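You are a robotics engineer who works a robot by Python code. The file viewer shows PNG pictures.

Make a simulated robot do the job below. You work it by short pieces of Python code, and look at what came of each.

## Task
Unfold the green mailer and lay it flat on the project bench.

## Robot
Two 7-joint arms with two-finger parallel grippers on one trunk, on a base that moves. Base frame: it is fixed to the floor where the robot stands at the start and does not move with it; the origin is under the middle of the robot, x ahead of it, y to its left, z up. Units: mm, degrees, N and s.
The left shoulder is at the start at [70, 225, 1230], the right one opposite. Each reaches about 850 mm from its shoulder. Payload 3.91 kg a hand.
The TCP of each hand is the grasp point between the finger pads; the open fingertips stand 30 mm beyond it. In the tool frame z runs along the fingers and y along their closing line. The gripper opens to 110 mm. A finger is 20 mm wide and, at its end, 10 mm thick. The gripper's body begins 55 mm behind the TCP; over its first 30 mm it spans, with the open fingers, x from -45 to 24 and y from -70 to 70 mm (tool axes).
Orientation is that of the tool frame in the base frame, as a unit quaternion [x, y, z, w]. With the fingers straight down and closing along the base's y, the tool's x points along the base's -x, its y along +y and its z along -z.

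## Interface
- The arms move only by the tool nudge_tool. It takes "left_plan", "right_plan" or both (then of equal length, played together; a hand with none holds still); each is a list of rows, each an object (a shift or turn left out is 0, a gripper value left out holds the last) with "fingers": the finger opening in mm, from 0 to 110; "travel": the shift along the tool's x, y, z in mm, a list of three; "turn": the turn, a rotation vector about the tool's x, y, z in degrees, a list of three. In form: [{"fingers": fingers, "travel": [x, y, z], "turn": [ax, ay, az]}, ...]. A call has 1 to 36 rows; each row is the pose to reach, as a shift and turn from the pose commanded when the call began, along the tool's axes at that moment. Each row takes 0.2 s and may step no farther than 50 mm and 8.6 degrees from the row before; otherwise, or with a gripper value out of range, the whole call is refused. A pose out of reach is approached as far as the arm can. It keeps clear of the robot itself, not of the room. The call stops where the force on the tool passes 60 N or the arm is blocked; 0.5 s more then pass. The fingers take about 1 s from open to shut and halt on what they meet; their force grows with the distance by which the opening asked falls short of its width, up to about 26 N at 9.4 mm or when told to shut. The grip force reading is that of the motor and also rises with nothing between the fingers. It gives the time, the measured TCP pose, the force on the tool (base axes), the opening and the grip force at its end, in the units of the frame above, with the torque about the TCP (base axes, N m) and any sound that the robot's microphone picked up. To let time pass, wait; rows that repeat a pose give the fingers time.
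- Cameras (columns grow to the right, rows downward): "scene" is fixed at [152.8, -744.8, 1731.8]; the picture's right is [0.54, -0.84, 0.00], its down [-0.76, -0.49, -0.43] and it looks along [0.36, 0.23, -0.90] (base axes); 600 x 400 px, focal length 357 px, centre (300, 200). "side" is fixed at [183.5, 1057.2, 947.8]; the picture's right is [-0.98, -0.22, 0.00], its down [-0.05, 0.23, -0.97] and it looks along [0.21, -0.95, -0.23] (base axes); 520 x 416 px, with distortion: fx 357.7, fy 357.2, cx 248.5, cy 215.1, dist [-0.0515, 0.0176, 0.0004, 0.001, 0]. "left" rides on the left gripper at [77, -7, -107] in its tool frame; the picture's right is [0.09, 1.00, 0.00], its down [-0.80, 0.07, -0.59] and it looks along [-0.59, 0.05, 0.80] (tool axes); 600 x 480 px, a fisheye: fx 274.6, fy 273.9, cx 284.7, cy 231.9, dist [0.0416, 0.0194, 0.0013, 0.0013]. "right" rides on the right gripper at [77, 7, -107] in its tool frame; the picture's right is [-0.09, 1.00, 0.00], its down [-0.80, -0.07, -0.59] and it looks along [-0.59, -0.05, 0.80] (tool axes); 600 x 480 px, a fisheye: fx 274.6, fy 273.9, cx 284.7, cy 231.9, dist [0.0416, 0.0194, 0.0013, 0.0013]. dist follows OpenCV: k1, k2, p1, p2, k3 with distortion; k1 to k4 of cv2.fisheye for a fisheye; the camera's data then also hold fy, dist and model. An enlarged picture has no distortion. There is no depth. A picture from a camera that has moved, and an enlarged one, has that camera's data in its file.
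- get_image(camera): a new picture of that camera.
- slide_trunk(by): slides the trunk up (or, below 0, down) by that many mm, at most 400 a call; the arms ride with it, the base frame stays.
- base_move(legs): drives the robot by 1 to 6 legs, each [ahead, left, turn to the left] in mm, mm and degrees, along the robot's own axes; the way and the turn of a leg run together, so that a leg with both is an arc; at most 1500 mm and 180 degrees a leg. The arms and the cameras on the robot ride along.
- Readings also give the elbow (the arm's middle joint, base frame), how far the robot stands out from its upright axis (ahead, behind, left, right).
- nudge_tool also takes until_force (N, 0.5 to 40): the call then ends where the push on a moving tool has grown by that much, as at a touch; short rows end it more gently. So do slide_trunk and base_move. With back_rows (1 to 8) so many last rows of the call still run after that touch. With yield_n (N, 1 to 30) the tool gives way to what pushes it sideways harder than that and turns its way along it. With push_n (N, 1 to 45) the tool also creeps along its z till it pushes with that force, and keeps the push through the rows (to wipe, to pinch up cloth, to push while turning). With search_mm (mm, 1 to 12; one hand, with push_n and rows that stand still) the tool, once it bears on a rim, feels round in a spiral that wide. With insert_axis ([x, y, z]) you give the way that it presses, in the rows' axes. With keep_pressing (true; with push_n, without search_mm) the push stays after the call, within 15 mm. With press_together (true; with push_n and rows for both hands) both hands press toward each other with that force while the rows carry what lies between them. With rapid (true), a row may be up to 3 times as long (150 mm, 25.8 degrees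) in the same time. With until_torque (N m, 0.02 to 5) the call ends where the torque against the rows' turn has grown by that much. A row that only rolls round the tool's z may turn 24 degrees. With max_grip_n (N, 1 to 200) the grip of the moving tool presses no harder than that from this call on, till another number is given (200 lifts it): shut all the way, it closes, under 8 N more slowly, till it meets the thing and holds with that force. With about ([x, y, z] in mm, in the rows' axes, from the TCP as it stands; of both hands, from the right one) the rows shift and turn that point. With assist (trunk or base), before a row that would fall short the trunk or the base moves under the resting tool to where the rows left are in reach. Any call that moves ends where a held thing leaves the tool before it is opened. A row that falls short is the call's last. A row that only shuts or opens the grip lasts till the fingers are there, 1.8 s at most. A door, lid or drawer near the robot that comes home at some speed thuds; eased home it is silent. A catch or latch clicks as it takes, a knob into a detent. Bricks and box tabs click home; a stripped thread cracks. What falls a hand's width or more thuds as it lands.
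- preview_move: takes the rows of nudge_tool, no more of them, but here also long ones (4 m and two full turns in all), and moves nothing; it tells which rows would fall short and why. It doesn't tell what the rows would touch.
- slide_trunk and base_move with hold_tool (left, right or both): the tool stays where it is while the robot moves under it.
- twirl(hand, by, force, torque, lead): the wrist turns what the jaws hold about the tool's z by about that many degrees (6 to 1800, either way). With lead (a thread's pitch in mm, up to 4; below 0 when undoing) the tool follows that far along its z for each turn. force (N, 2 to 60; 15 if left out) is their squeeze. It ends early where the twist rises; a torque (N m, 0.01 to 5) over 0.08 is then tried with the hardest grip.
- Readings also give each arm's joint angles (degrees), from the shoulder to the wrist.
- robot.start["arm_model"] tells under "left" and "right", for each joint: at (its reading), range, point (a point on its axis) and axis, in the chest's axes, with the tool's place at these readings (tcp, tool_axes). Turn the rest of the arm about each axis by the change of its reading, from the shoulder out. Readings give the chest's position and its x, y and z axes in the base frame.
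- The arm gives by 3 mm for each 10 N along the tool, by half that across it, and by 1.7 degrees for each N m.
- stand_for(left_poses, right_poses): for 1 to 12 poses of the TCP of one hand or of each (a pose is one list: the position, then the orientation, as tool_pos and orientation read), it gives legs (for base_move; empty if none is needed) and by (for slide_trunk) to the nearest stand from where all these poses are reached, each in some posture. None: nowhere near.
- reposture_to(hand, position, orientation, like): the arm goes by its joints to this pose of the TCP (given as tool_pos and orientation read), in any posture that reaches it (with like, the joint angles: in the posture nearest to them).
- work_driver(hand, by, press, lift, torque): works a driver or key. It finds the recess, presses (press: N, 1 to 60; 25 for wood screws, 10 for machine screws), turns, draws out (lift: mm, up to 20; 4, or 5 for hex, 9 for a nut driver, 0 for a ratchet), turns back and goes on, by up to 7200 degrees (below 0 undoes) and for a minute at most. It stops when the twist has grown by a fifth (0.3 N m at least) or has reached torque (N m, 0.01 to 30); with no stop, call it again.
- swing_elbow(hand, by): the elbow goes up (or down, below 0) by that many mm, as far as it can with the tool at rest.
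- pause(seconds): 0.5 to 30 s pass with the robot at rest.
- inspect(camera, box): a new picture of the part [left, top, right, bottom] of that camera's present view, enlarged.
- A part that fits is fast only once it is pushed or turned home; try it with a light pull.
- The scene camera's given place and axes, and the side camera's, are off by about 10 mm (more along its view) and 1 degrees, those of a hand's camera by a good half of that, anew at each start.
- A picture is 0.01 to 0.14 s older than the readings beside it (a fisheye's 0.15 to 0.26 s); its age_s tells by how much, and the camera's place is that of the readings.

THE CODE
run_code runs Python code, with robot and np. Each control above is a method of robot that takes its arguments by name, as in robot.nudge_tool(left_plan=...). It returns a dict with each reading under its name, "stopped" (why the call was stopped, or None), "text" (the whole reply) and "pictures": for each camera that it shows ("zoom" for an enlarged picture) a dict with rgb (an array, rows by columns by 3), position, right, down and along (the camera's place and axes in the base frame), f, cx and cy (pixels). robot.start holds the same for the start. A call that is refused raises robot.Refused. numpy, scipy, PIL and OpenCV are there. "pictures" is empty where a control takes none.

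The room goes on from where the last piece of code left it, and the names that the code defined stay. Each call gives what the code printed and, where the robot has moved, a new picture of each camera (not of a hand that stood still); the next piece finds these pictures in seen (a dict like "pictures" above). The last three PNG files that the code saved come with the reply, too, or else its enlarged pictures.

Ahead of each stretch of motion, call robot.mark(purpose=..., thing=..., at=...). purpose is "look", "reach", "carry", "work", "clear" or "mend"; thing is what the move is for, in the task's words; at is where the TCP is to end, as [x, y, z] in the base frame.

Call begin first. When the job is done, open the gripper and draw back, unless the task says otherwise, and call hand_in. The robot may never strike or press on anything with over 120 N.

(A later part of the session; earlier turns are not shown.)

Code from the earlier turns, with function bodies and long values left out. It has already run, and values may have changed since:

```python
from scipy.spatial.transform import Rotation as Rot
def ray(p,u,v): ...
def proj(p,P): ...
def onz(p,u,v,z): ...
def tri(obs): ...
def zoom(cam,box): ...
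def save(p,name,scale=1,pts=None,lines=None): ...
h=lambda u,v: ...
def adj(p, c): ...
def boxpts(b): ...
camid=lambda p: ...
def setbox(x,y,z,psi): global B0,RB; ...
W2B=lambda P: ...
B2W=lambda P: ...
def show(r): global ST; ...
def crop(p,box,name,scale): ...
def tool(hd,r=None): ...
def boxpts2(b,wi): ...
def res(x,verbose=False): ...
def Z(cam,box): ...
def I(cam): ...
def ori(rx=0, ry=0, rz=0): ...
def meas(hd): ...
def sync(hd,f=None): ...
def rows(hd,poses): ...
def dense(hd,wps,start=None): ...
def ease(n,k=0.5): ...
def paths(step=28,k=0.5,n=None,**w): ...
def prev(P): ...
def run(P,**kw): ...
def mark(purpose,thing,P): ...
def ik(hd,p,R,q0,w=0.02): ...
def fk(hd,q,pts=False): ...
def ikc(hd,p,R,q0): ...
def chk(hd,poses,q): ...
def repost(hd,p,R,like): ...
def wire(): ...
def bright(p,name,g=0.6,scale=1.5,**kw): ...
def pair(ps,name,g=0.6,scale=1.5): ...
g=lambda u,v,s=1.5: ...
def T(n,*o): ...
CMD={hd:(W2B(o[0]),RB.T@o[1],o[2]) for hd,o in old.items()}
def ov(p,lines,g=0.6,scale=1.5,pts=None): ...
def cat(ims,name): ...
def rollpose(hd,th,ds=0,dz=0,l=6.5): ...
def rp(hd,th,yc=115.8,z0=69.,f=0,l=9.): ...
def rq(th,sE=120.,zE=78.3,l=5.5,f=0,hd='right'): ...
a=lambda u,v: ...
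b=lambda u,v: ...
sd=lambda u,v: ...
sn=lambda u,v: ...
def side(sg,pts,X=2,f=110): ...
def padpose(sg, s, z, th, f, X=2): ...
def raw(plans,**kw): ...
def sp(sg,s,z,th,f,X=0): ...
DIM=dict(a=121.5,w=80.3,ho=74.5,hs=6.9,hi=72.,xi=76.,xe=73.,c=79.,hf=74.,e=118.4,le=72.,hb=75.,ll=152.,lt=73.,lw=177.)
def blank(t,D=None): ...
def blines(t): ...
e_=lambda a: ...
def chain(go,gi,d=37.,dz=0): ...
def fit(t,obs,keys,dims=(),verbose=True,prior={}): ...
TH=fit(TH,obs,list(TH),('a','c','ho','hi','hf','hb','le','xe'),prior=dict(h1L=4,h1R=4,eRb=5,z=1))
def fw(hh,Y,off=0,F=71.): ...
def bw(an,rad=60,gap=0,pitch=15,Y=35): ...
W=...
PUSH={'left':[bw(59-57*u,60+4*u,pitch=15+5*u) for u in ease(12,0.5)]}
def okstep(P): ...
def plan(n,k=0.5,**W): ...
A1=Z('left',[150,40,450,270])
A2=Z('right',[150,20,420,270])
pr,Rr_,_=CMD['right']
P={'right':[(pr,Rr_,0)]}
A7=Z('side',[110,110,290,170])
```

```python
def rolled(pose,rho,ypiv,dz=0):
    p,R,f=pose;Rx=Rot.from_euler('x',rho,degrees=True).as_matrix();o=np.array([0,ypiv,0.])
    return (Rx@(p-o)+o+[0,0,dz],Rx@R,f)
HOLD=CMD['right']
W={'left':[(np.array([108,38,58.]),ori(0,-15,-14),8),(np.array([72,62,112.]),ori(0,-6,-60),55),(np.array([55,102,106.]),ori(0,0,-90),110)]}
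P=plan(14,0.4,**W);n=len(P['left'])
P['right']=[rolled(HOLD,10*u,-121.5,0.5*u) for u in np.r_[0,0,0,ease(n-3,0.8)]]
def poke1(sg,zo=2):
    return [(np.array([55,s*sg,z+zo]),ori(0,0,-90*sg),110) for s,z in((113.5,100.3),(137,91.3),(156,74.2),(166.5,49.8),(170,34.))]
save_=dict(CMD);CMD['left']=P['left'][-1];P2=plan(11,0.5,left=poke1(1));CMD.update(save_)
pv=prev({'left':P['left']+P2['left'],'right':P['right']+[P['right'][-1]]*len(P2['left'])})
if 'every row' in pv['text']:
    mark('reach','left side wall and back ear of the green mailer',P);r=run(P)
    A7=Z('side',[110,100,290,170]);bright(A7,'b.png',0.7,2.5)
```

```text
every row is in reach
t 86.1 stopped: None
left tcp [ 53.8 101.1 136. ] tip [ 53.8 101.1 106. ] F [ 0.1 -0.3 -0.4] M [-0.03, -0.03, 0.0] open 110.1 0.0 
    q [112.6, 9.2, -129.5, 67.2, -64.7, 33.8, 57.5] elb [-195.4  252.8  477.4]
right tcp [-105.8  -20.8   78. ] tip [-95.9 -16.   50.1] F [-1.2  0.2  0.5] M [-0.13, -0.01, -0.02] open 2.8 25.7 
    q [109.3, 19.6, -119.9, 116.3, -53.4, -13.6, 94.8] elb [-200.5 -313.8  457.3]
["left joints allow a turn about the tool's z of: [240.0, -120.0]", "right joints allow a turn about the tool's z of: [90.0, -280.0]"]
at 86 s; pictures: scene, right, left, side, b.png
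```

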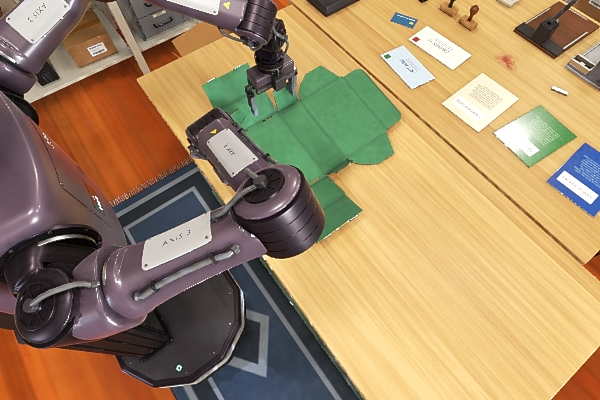

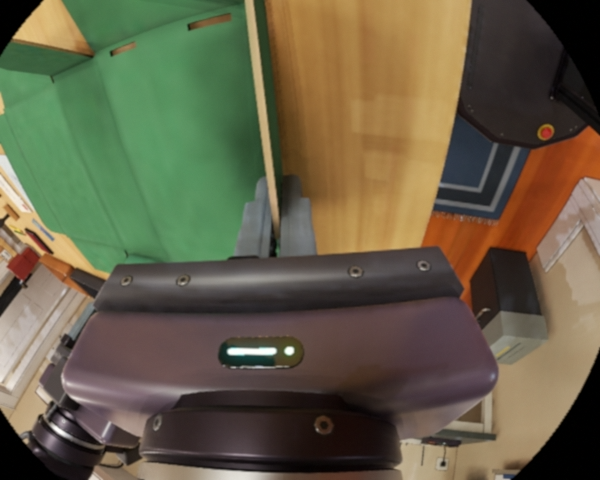

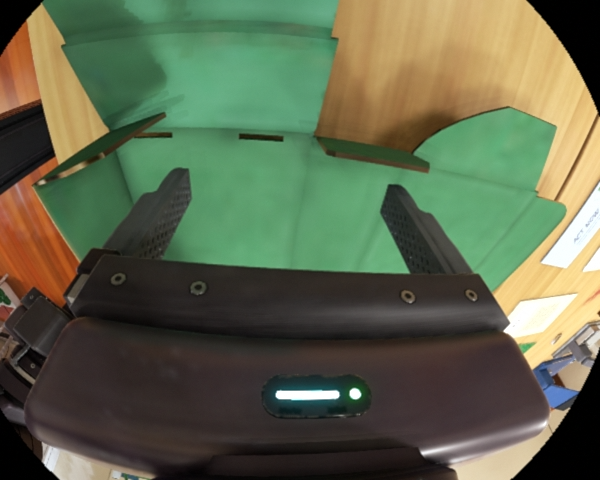

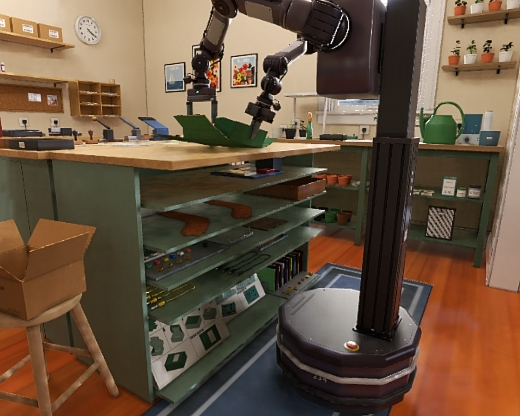

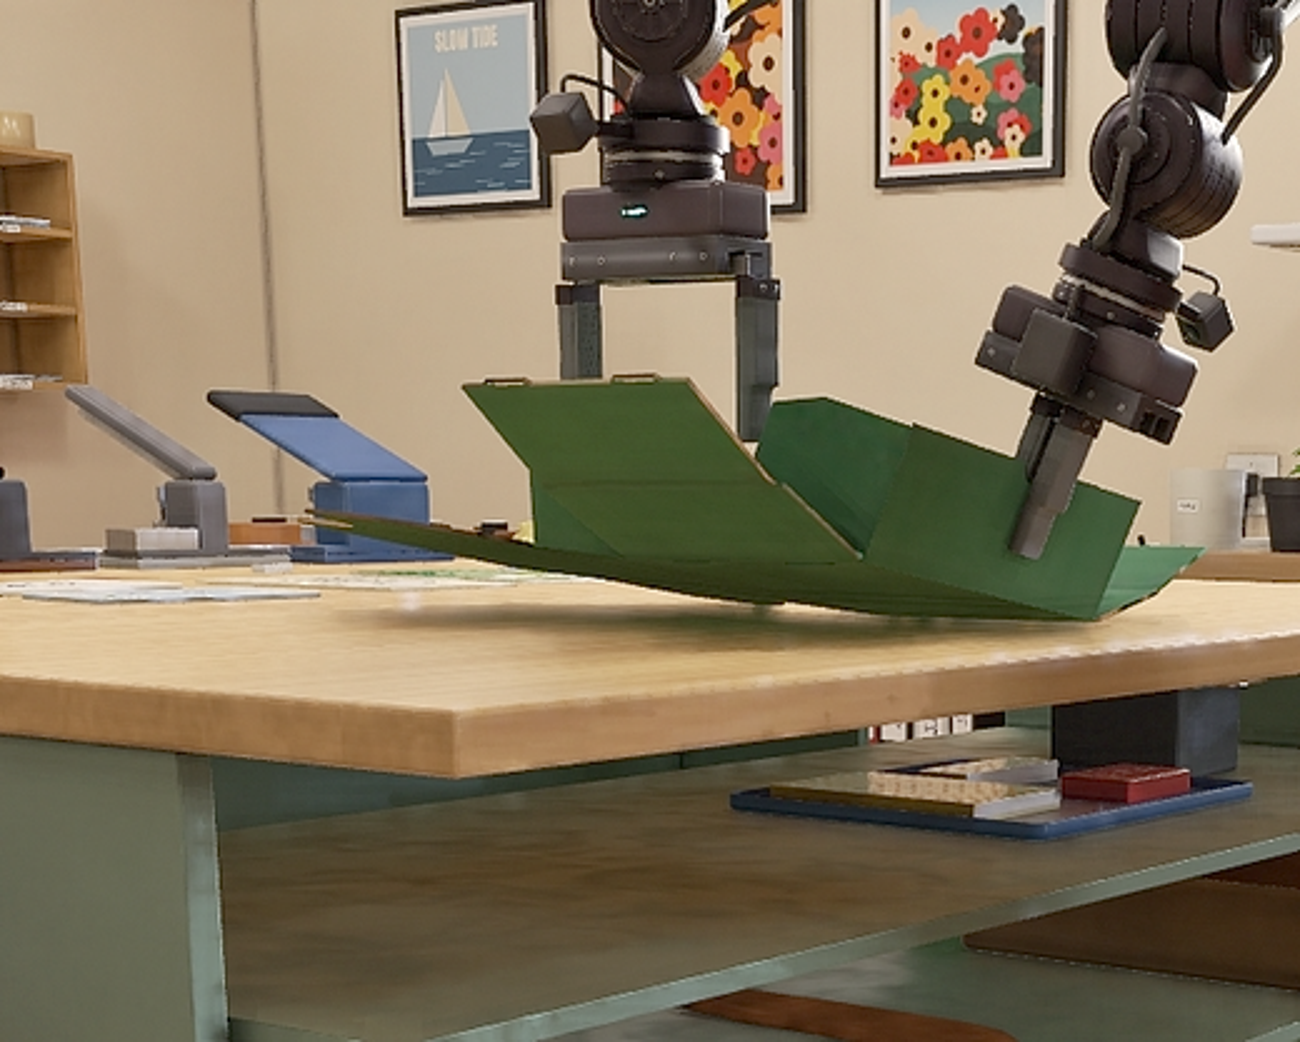

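```python
P2=plan(12,0.5,left=poke1(1));P2['left']+=[P2['left'][-1]]*2
mark('work','left side wall and back ear of the green mailer',P2);r=run(P2)
A7=Z('side',[130,105,280,170]);bright(A7,'b.png',0.7,2.5)
A8=Z('scene',[180,50,410,250]);bright(A8,'c.png',0.8,2.5)
A1=Z('left',[60,0,540,270]);bright(A1,'a.png',0.7,2)
```

```text
t 89.6 stopped: None
left tcp [ 55.5 169.1  66.9] tip [ 55.5 169.1  36.9] F [0.3 1.4 1.6] M [0.01, -0.03, 0.0] open 110.1 0.0 
    q [103.9, 18.5, -127.7, 67.3, -63.5, 24.4, 49.9] elb [-191.   297.2  431.7]
right tcp [-105.8  -20.6   77.8] tip [-96.  -16.1  49.9] F [-0.5 -0.5  0.8] M [-0.39, -0.02, 0.04] open 2.8 25.7 
    q [109.5, 19.4, -119.8, 116.2, -53.8, -13.3, 94.8] elb [-201.2 -312.5  459.3]
["left joints allow a turn about the tool's z of: [230.0, -130.0]"]
at 90 s; pictures: scene, left, side, b.png, c.png, a.png
```

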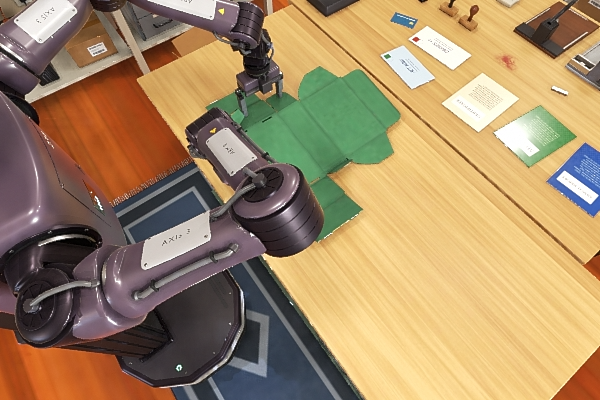

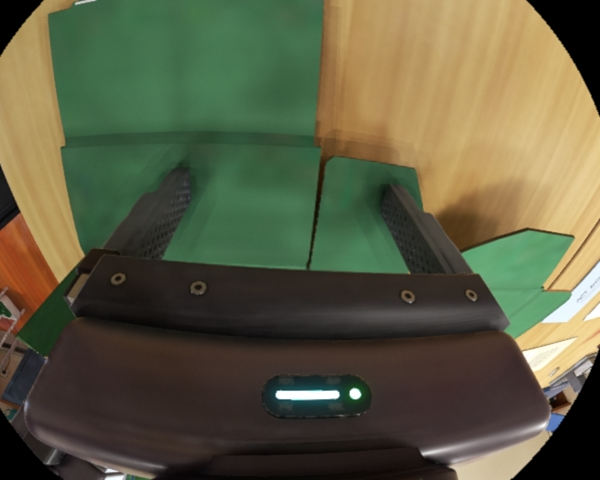

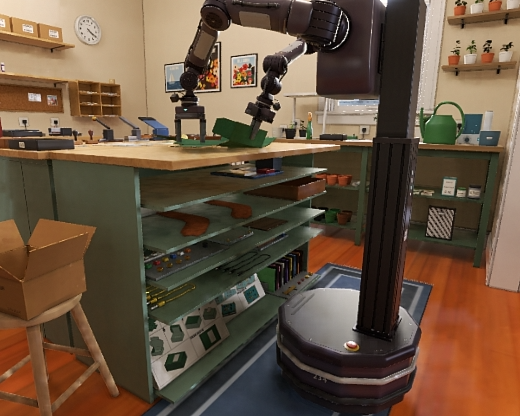

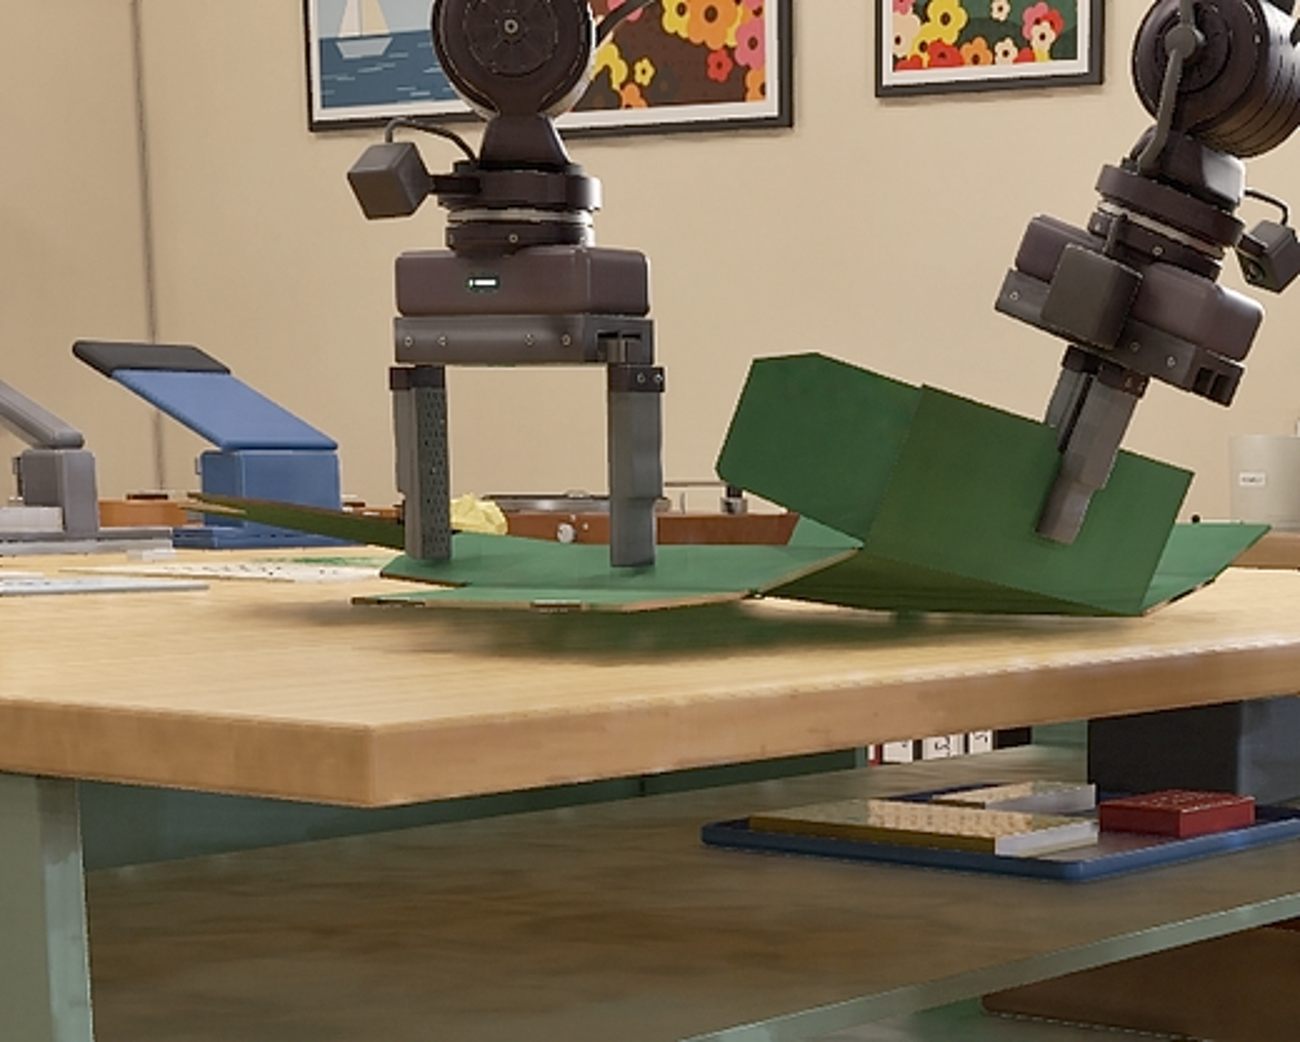

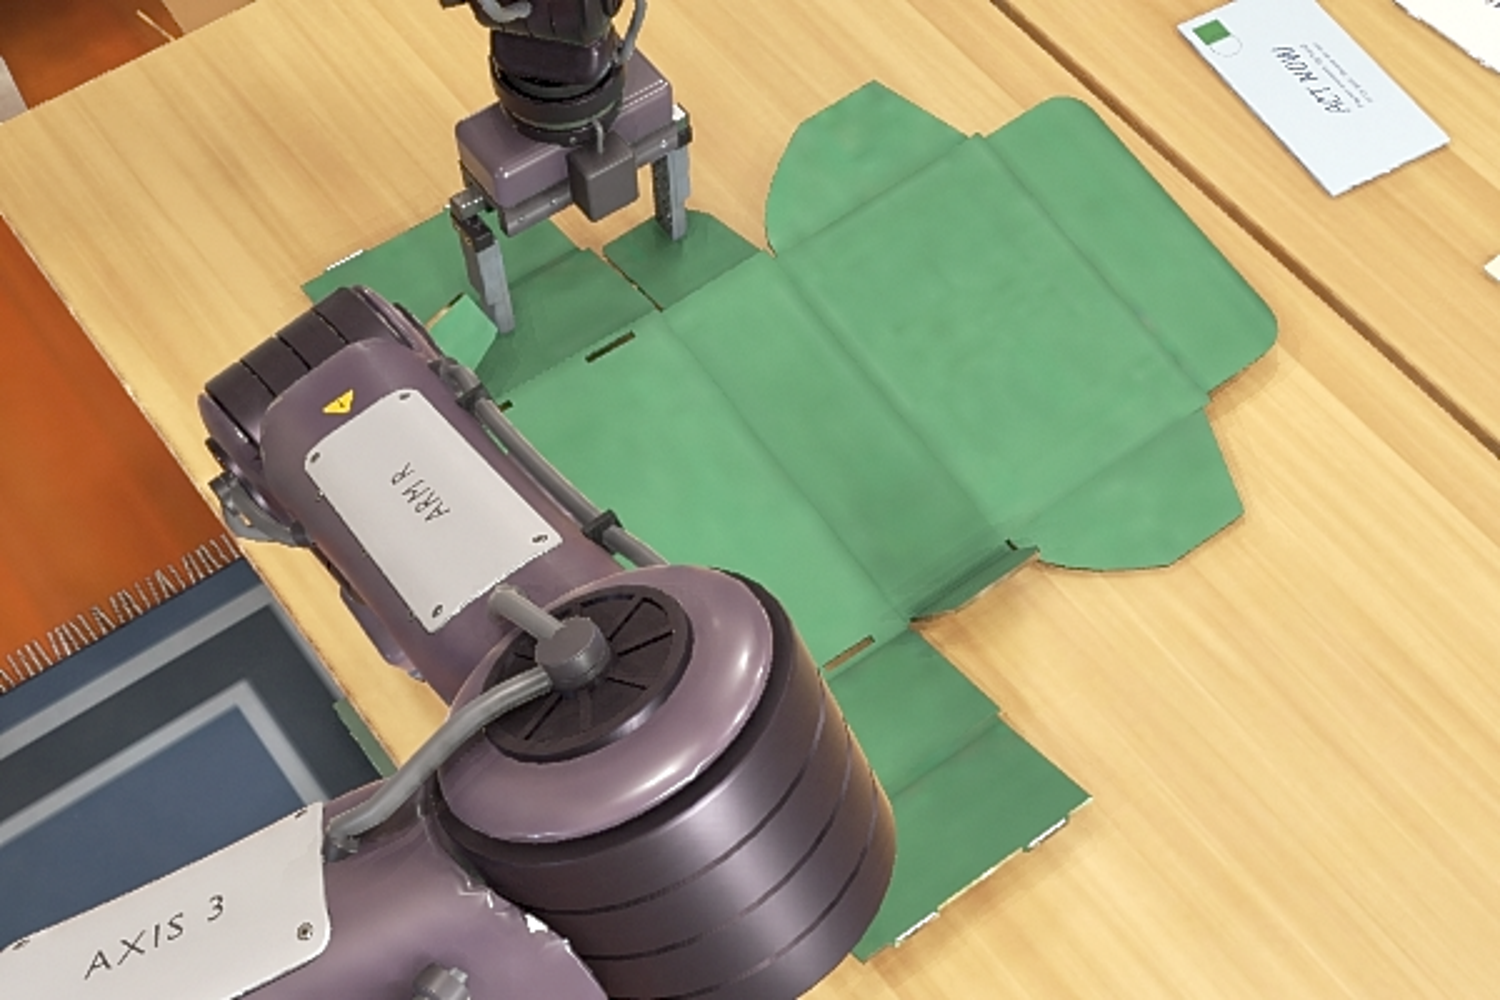

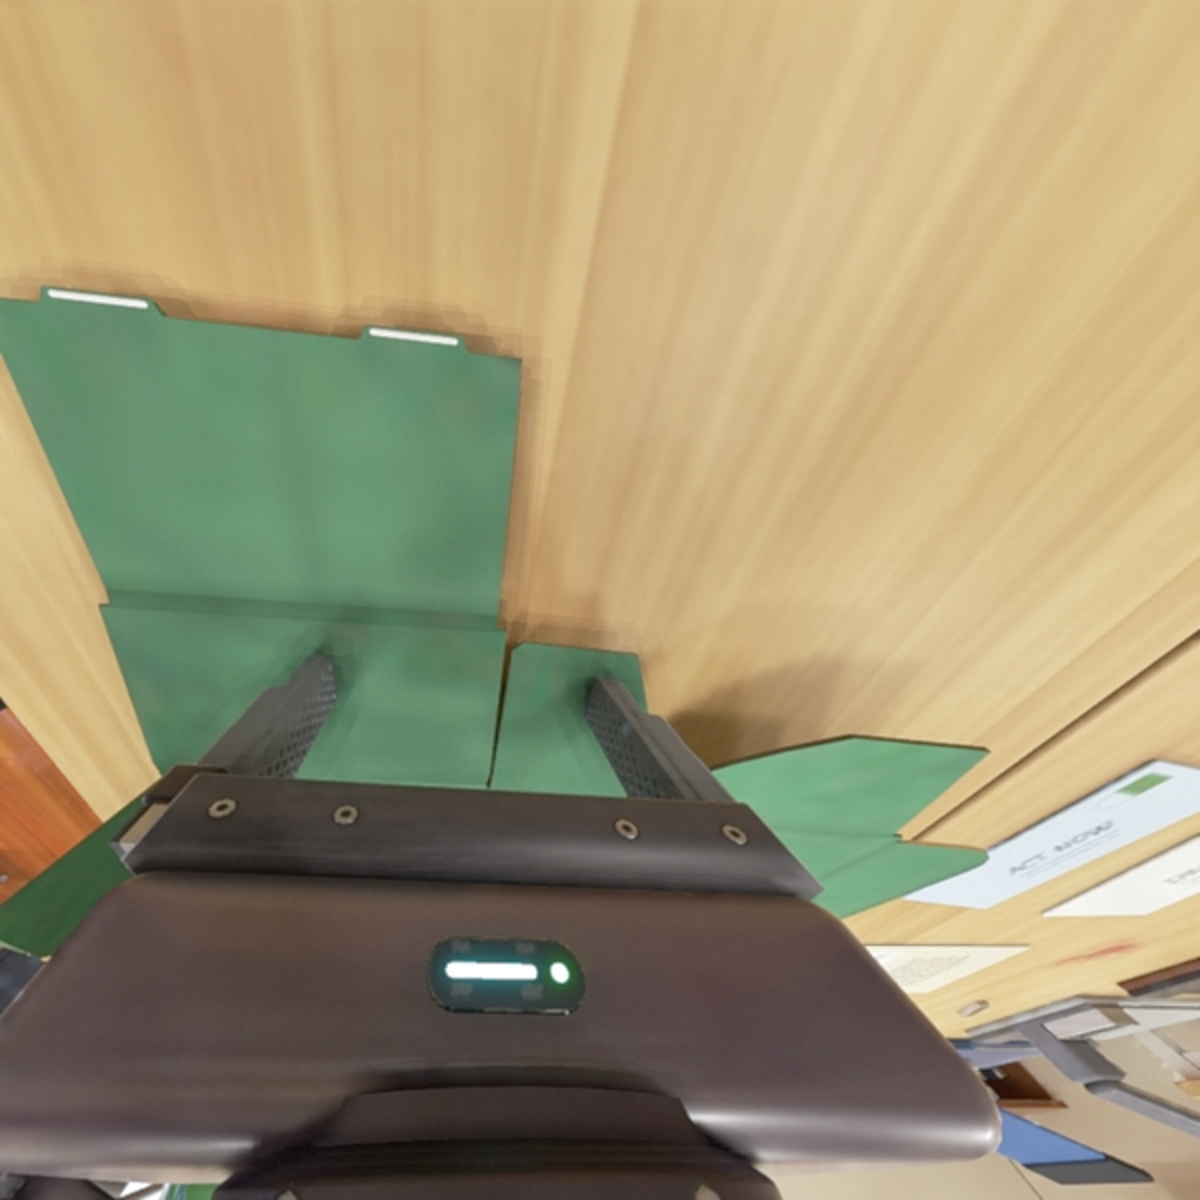

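```python
DIM.update(a=120.5,c=80,ho=75.5,hi=71.5,hf=74.5,hb=74.5,le=74)
a2=lambda u,v:(A1,*h(u,v))
obs=[('S0Lf',sd(861,546)),('H1Lf',sd(757,594)),('ELf',sd(622,610)),('ELb',sd(352,601)),('TLf',sd(922,387)),('TRf',sd(1194,472)),('S0Rf',sd(1141,612)),('e3Lf',sd(754,358)),('e4Lf',sd(816,352)),('e2Lf',sd(716,470)),('ERf',sd(1271,527)),('e3Lb',sd(381,571)),
('ELf',sn(300,289)),('H1Lb',sn(589,249)),('S0Lb',sn(662,311)),('e2Lb',sn(604,247)),('e4Lb',sn(712,212)),('w1L',sn(874,81)),('l1L',sn(977,135)),('l1R',sn(1209,405)),('w1R',sn(1242,512)),('w0R',sn(1172,564)),('w0L',sn(801,123)),('S0Rb',sn(910,619)),('H1Rb',sn(1000,712)),('ERb',sn(1092,799)),('ERf',sn(862,964)),('e5Lb',sn(762,250)),
('ELb',a2(522,359)),('H1Lb',a2(506,631)),('H1Lf',a2(100,605)),('e2Lb',a2(523,644)),('e3Lb',a2(639,654)),('w0L',a2(852,735)),('w1L',a2(990,749)),('l1L',a2(897,837))]
T1=dict(TH,rx=10,ry=0,z=21,oL=-23,eLb=-23,B=5,lid=-5,y=-2)
T1=fit(T1,obs,['x','y','z','rz','rx','ry','oL','h2L','oR','F','B','lid','eLf','eLb'],('ll','lw'))
```

```text
{'x': -8.6, 'y': -5.0, 'z': 24.0, 'rz': 0.2, 'rx': 8.6, 'ry': 0.3, 'oL': -20.9, 'h2L': 7.4, 'oR': 19.3, 'F': 72.0, 'B': 3.0, 'lid': 0.2, 'eLf': 66.2, 'eLb': -21.7} {'ll': 150.7, 'lw': 176.2}
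rms 2.1 []
[[-1.2, -0.0, 2.1], [-1.2, 2.6, -1.8], [1.9, -2.4, 0.6]]
at 90 s; pictures: none, as the robot has not moved
```

```python
def bpose(t):
    return Rot.from_euler('xyz',[t.get('rx',0),t.get('ry',0),t['rz']],degrees=True).as_matrix(),np.array([t['x'],t['y'],t['z']+1.4])
def earpose(t,sg,e,r,hh=38,gap=0,zo=2):
    R,o=bpose(t);F=np.radians(t['F']);u=np.array([-np.cos(F),0,np.sin(F)]);n=np.array([np.sin(F),0,np.cos(F)]);y=np.array([0,sg,0]);a_=np.radians(e)
    v=y*np.cos(a_)+n*np.sin(a_);nn=-y*np.sin(a_)+n*np.cos(a_)
    C=R@(np.array([-DIM['c'],sg*118.4,0])+hh*u+r*v+(1.4+gap)*nn)+o;N=R@nn
    c=C+np.array([4*np.sign(N[0]),9.5*np.sign(N[1]),0])
    return c+[60,0,zo],ori(0,0,-90*sg),110
T2=dict(T1,x=-6.5,y=-3.5,z=22.5,rx=9.3,ry=0,rz=0,F=71.5)
E=[earpose(T2,1,e,r,gap=gp) for e,r,gp in((70,60,12),(60,60,0),(35,60,0),(10,61,0),(-23,45,0))];print([x[0] for x in E])
W={'left':[(np.array([52,160,70.]),ori(0,0,-90),110),(np.array([46,118,98.]),ori(0,0,-90),110),E[0]]}
P=plan(8,0.5,**W);print([x[0] for x in P['left']])
pv=prev({'left':P['left']+E[1:]})
if 'every row' in pv['text']:
    mark('reach','left front ear of the green mailer',P);r=run(P)
    A7=Z('side',[130,105,280,170]);bright(A7,'b.png',0.7,2.5)
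    A1=Z('left',[20,0,520,270]);bright(A1,'a.png',0.7,2)
```

```text
[array([ 23.3, 102.7, 101. ]), array([ 15.4, 123.7, 101.7]), array([ -0.8, 143.9,  99.5]), array([-23.2, 156.4,  94. ]), array([-50. , 159.3,  82.3])]
[array([ 54.4, 169. ,  44.6]), array([ 53.5, 166. ,  56.4]), array([ 51.9, 159.7,  70.5]), array([ 50.2, 144.4,  84.9]), array([ 47.7, 124.7,  95.7]), array([ 42.1, 112.9,  99.3]), array([ 31.7, 106.5, 100.7]), array([ 23.3, 102.7, 101. ])]
every row is in reach
t 91.6 stopped: None
left tcp [ 24.5 101.  131.3] tip [ 24.6 100.9 101.3] F [0.  0.  0.1] M [0.02, 0.01, 0.02] open 110.1 0.1 
    q [110.1, 16.0, -119.9, 75.7, -71.0, 24.2, 58.5] elb [-195.5  286.9  460. ]
right tcp [-105.7  -20.6   77.9] tip [-95.9 -15.8  50. ] F [-0.1  0.6  0.1] M [-0.09, -0.08, 0.04] open 2.8 26.4 
    q [109.4, 19.7, -119.9, 116.3, -53.3, -13.5, 94.6] elb [-201.6 -315.3  458.6]
["left joints allow a turn about the tool's z of: [250.0, -120.0]"]
at 92 s; pictures: scene, left, side, b.png, a.png
```

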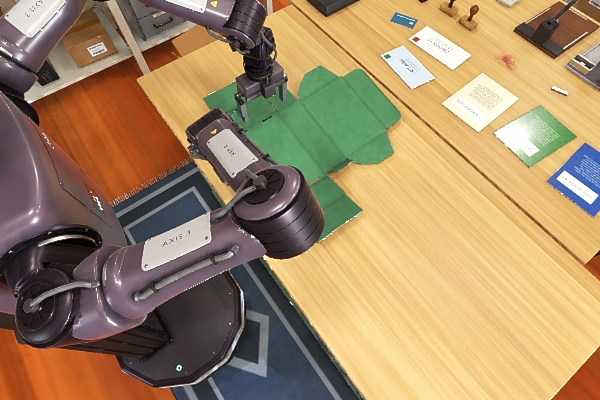

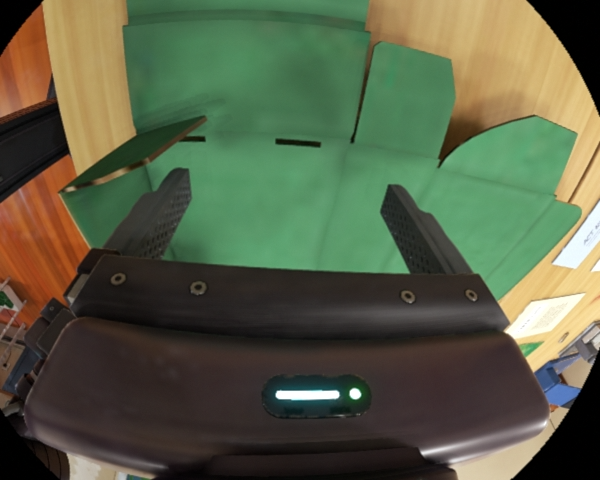

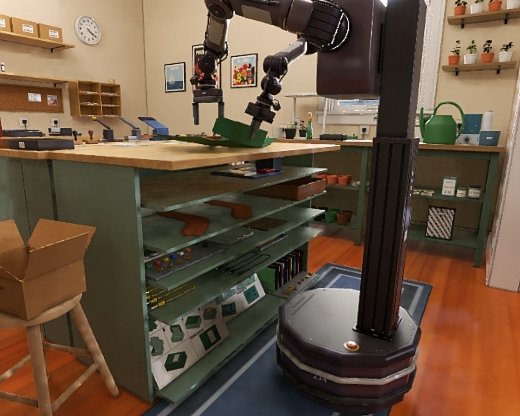

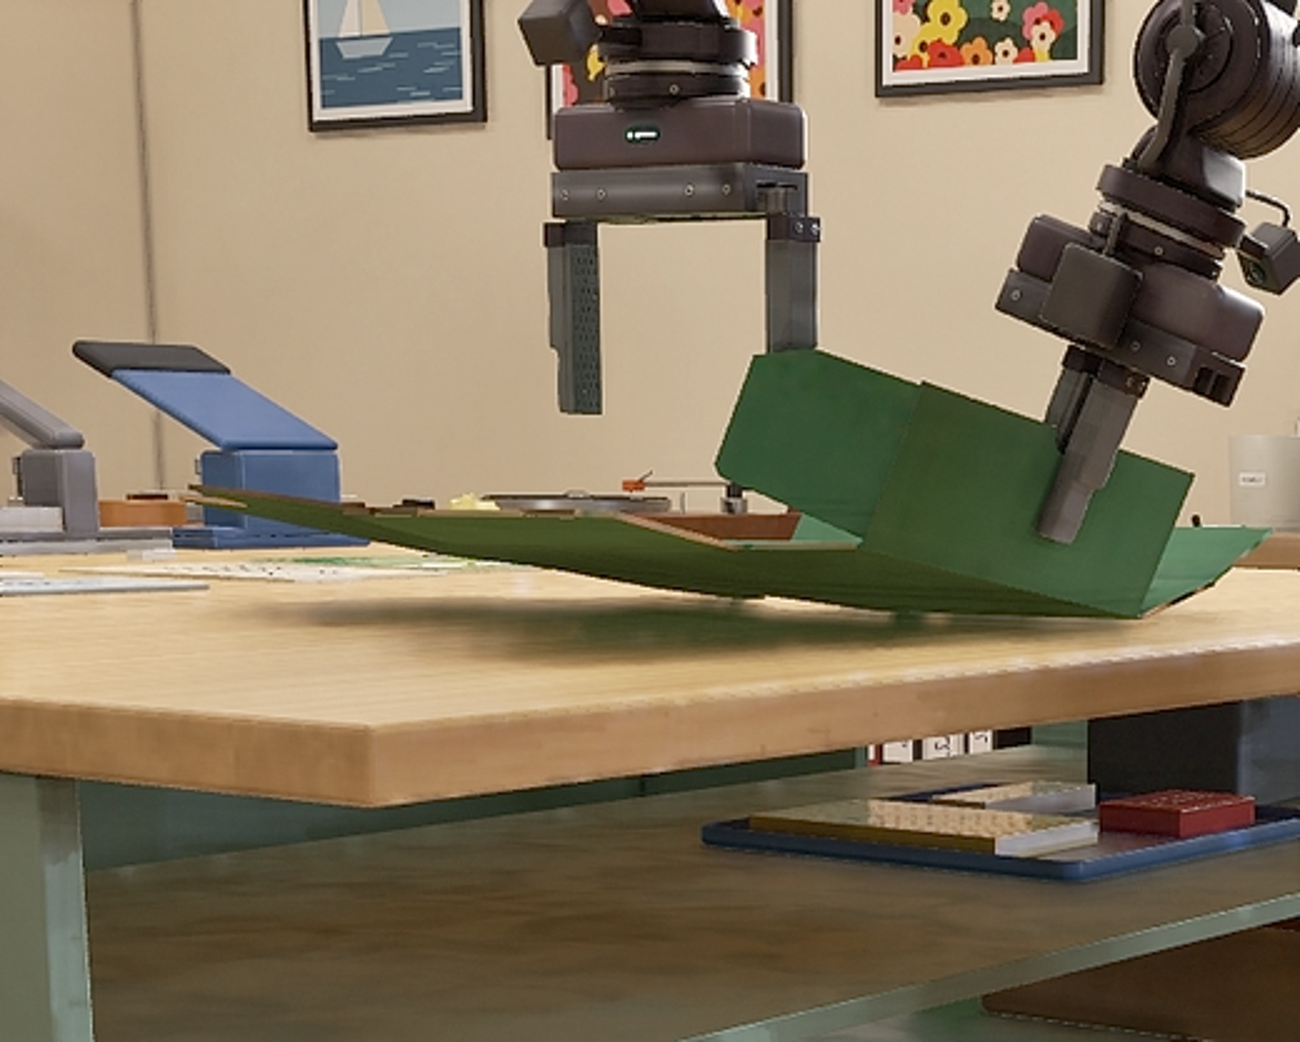

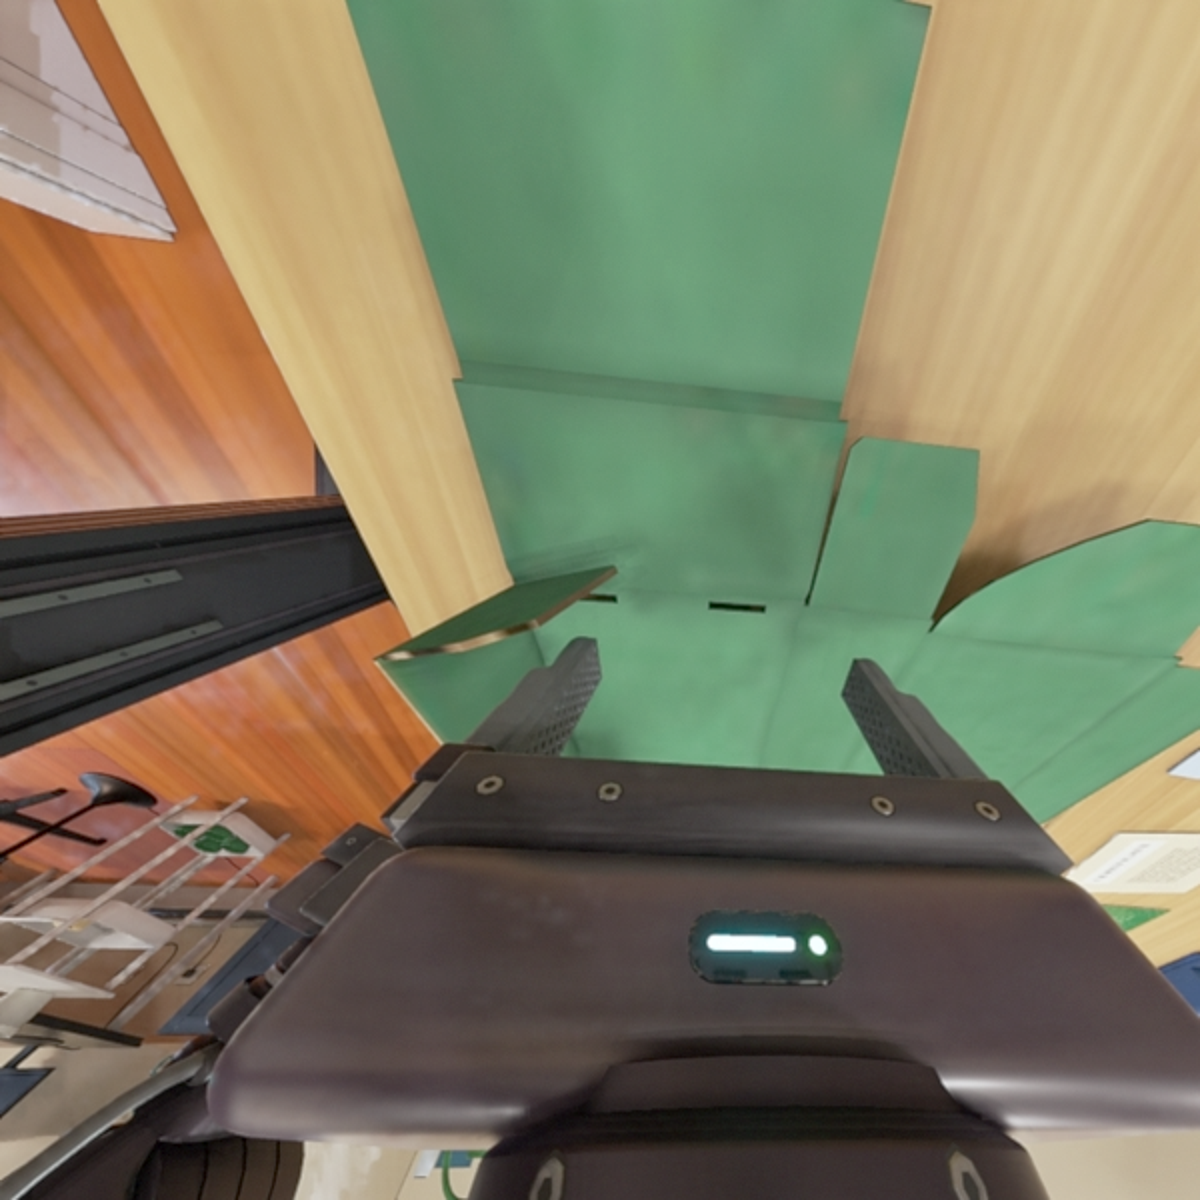

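```python
A8=Z('scene',[180,50,410,250]);bright(A8,'c.png',0.8,2.5)
obs=[('S0Lf',sd(861,546)),('H1Lf',sd(733,548)),('ELf',sd(622,516)),('TLf',sd(922,382)),('TRf',sd(1194,472)),('S0Rf',sd(1141,614)),('e3Lf',sd(754,356)),('e2Lf',sd(716,468)),('ERf',sd(1271,529)),
('ELb',a2(933,7)),('H1Lb',a2(848,422)),('H1Lf',a2(453,380)),('e2Lb',a2(861,436)),('e3Lb',a2(979,450)),('e4Lb',a2(975,516)),('w0L',a2(1148,519)),('S0Lb',a2(807,605)),('e5Lb',a2(934,617)),('TLf',a2(376,660)),('l1L',a2(1178,660))]
T3=fit(T1,obs,['x','y','z','rz','rx','oL','h2L','oR','F','B','lid','eLf','eLb'],prior=dict(B=3,lid=3))
P=plan(11,0.5,left=[earpose(T2,1,e,r) for e,r in((60,60),(35,60),(10,61),(-22,45))]);P['left']+=[P['left'][-1]]*2
mark('work','left front ear of the green mailer',P);r=run(P)
A7=Z('side',[130,105,280,170]);bright(A7,'b.png',0.7,2.5)
A1=Z('left',[20,20,320,270]);bright(A1,'a.png',0.7,1.5)
```

```text
{'x': -12.4, 'y': -4.2, 'z': 22.0, 'rz': -0.0, 'rx': 9.5, 'oL': -8.7, 'h2L': 7.5, 'oR': 20.3, 'F': 73.1, 'B': 3.4, 'lid': -0.6, 'eLf': 68.6, 'eLb': -12.1} {}
rms 3.0 [('H1Lf', 9.1), ('e4Lb', 5.8), ('l1L', 4.1)]
[[-0.7, 0.5, 1.6], [0.0, -0.3, -0.6]]
t 94.2 stopped: None
left tcp [-49.5 158.3 112.8] tip [-49.5 158.3  82.8] F [0.8 0.1 0.6] M [0.02, 0.02, 0.01] open 110.0 0.1 
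    q [112.1, 33.2, -120.3, 99.4, -69.4, 15.1, 63.8] elb [-231.7  369.4  464.4]
right tcp [-104.1  -21.5   77.7] tip [-94.3 -16.7  49.8] F [-0.7  0.7 -0.2] M [-0.23, -0.05, 0.06] open 2.8 26.2 
    q [109.0, 19.5, -120.1, 116.0, -53.2, -13.7, 94.4] elb [-198.7 -314.   457.9]
["left joints allow a turn about the tool's z of: [240.0, -110.0]"]
at 94 s; pictures: scene, left, side, c.png, b.png, a.png
```

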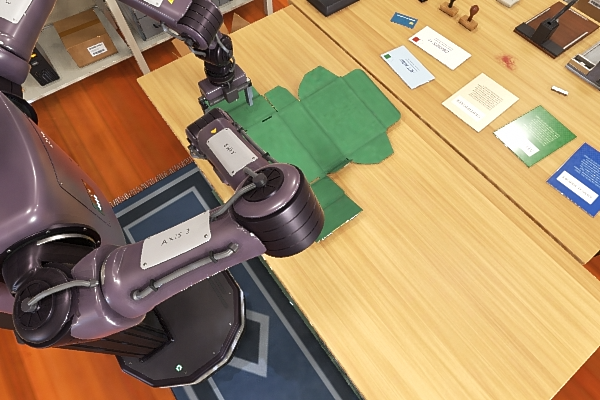

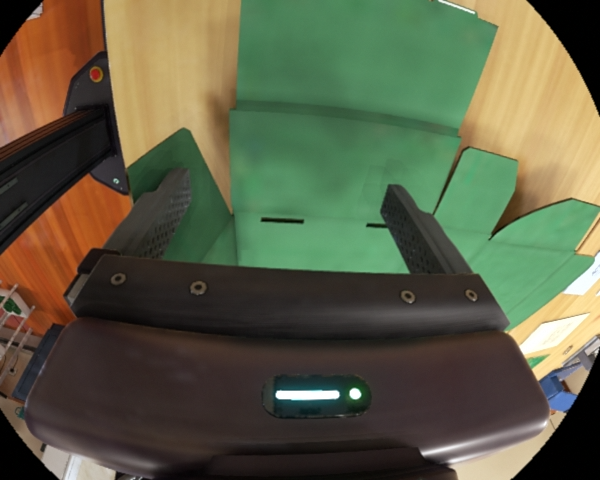

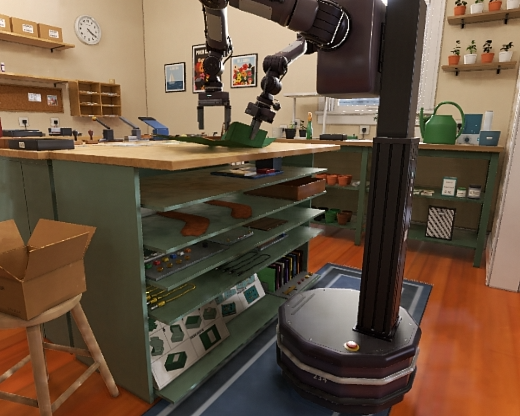

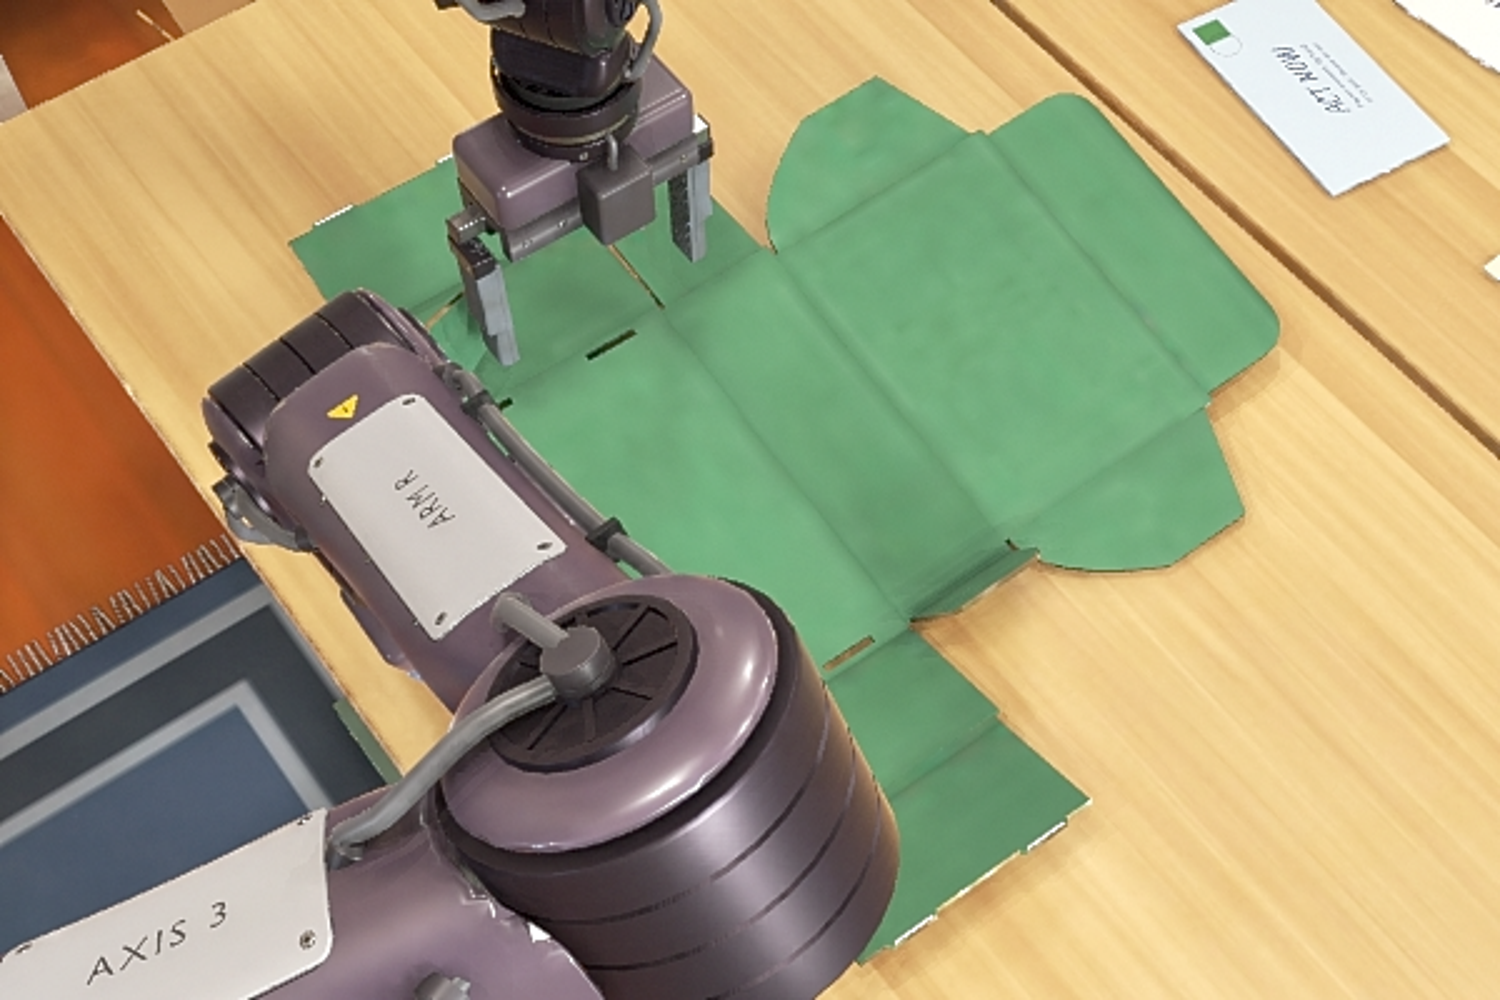

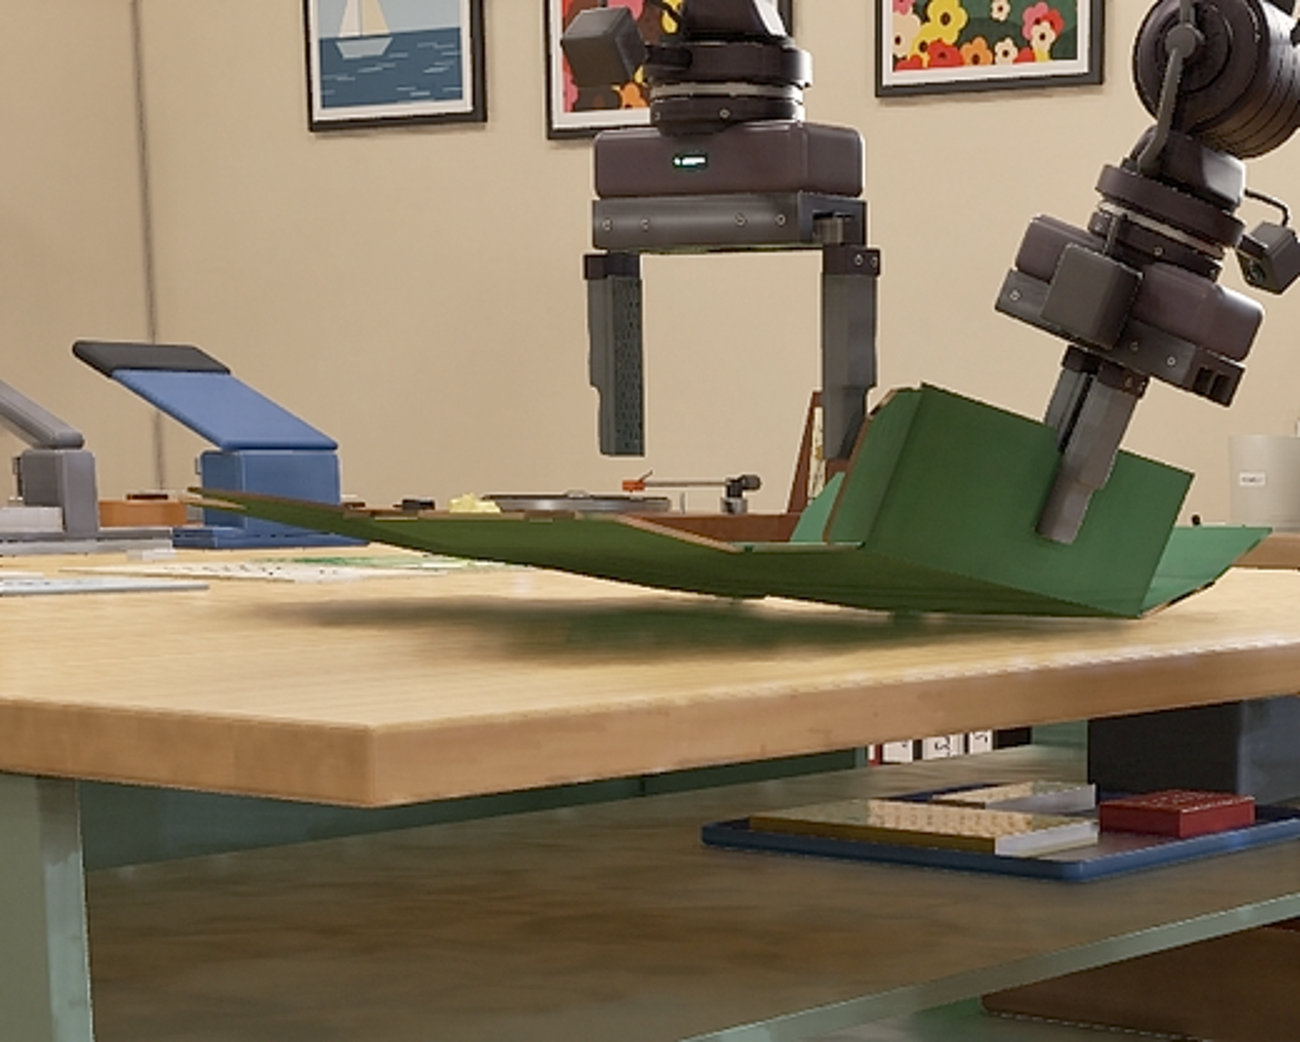

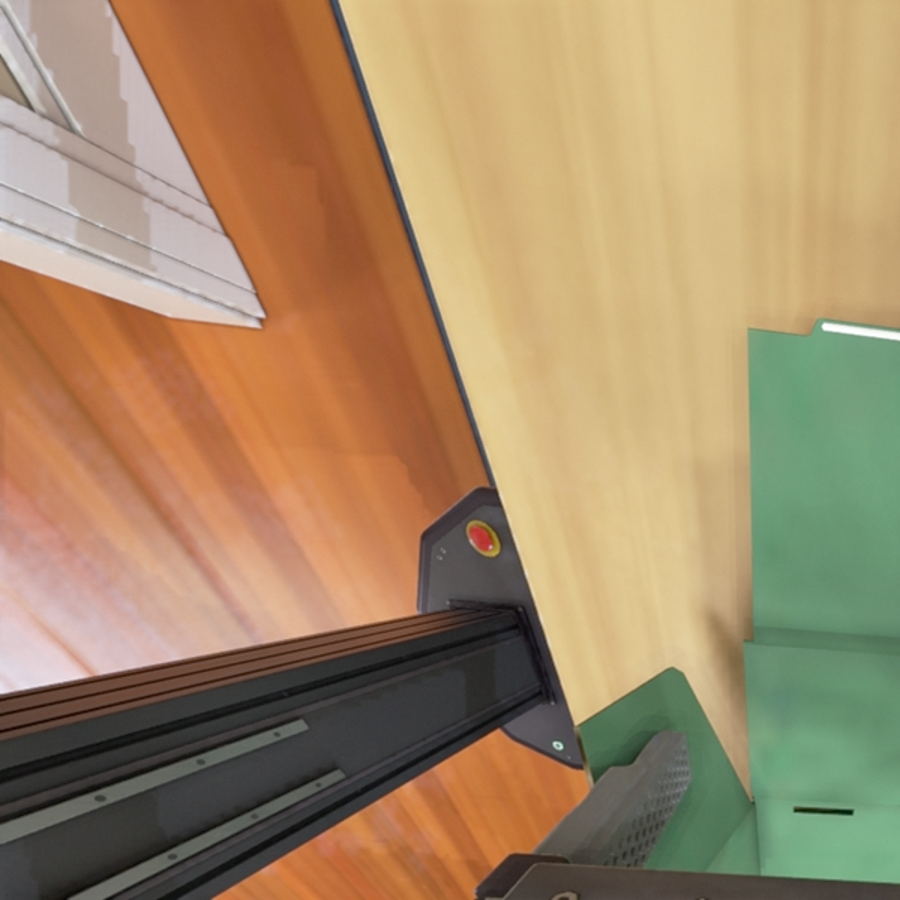

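```python
obs=[('S0Lf',sd(862,545)),('H1Lf',sd(740,547)),('ELf',sd(620,517)),('TLf',sd(923,384)),('TRf',sd(1194,472)),('S0Rf',sd(1141,614)),('e3Lf',sd(869,412)),('e4Lf',sd(892,391)),('e2Lf',sd(826,538)),('ERf',sd(1271,529)),
('e2Lf',a(672,667)),('e3Lf',a(580,726)),('S0Lf',a(753,800)),('H1Lf',a(744,641)),('ELf',a(748,328))]
T4=fit(dict(T2,oL=-8,eLf=-20,oR=20),obs,['x','y','z','rz','rx','oL','h2L','oR','F','eLf'],prior=dict(x=3,y=3,z=2,rz=1,rx=1,F=1))
```

```text
{'x': -6.5, 'y': -2.1, 'z': 22.3, 'rz': 0.4, 'rx': 8.4, 'oL': -5.6, 'h2L': 4.1, 'oR': 18.8, 'F': 71.2, 'eLf': -21.8} {}
rms 2.3 [('H1Lf', 6.2)]
[[0.1, -0.3, 0.8], [0.0, -0.4, -0.2]]
at 94 s; pictures: none, as the robot has not moved
```

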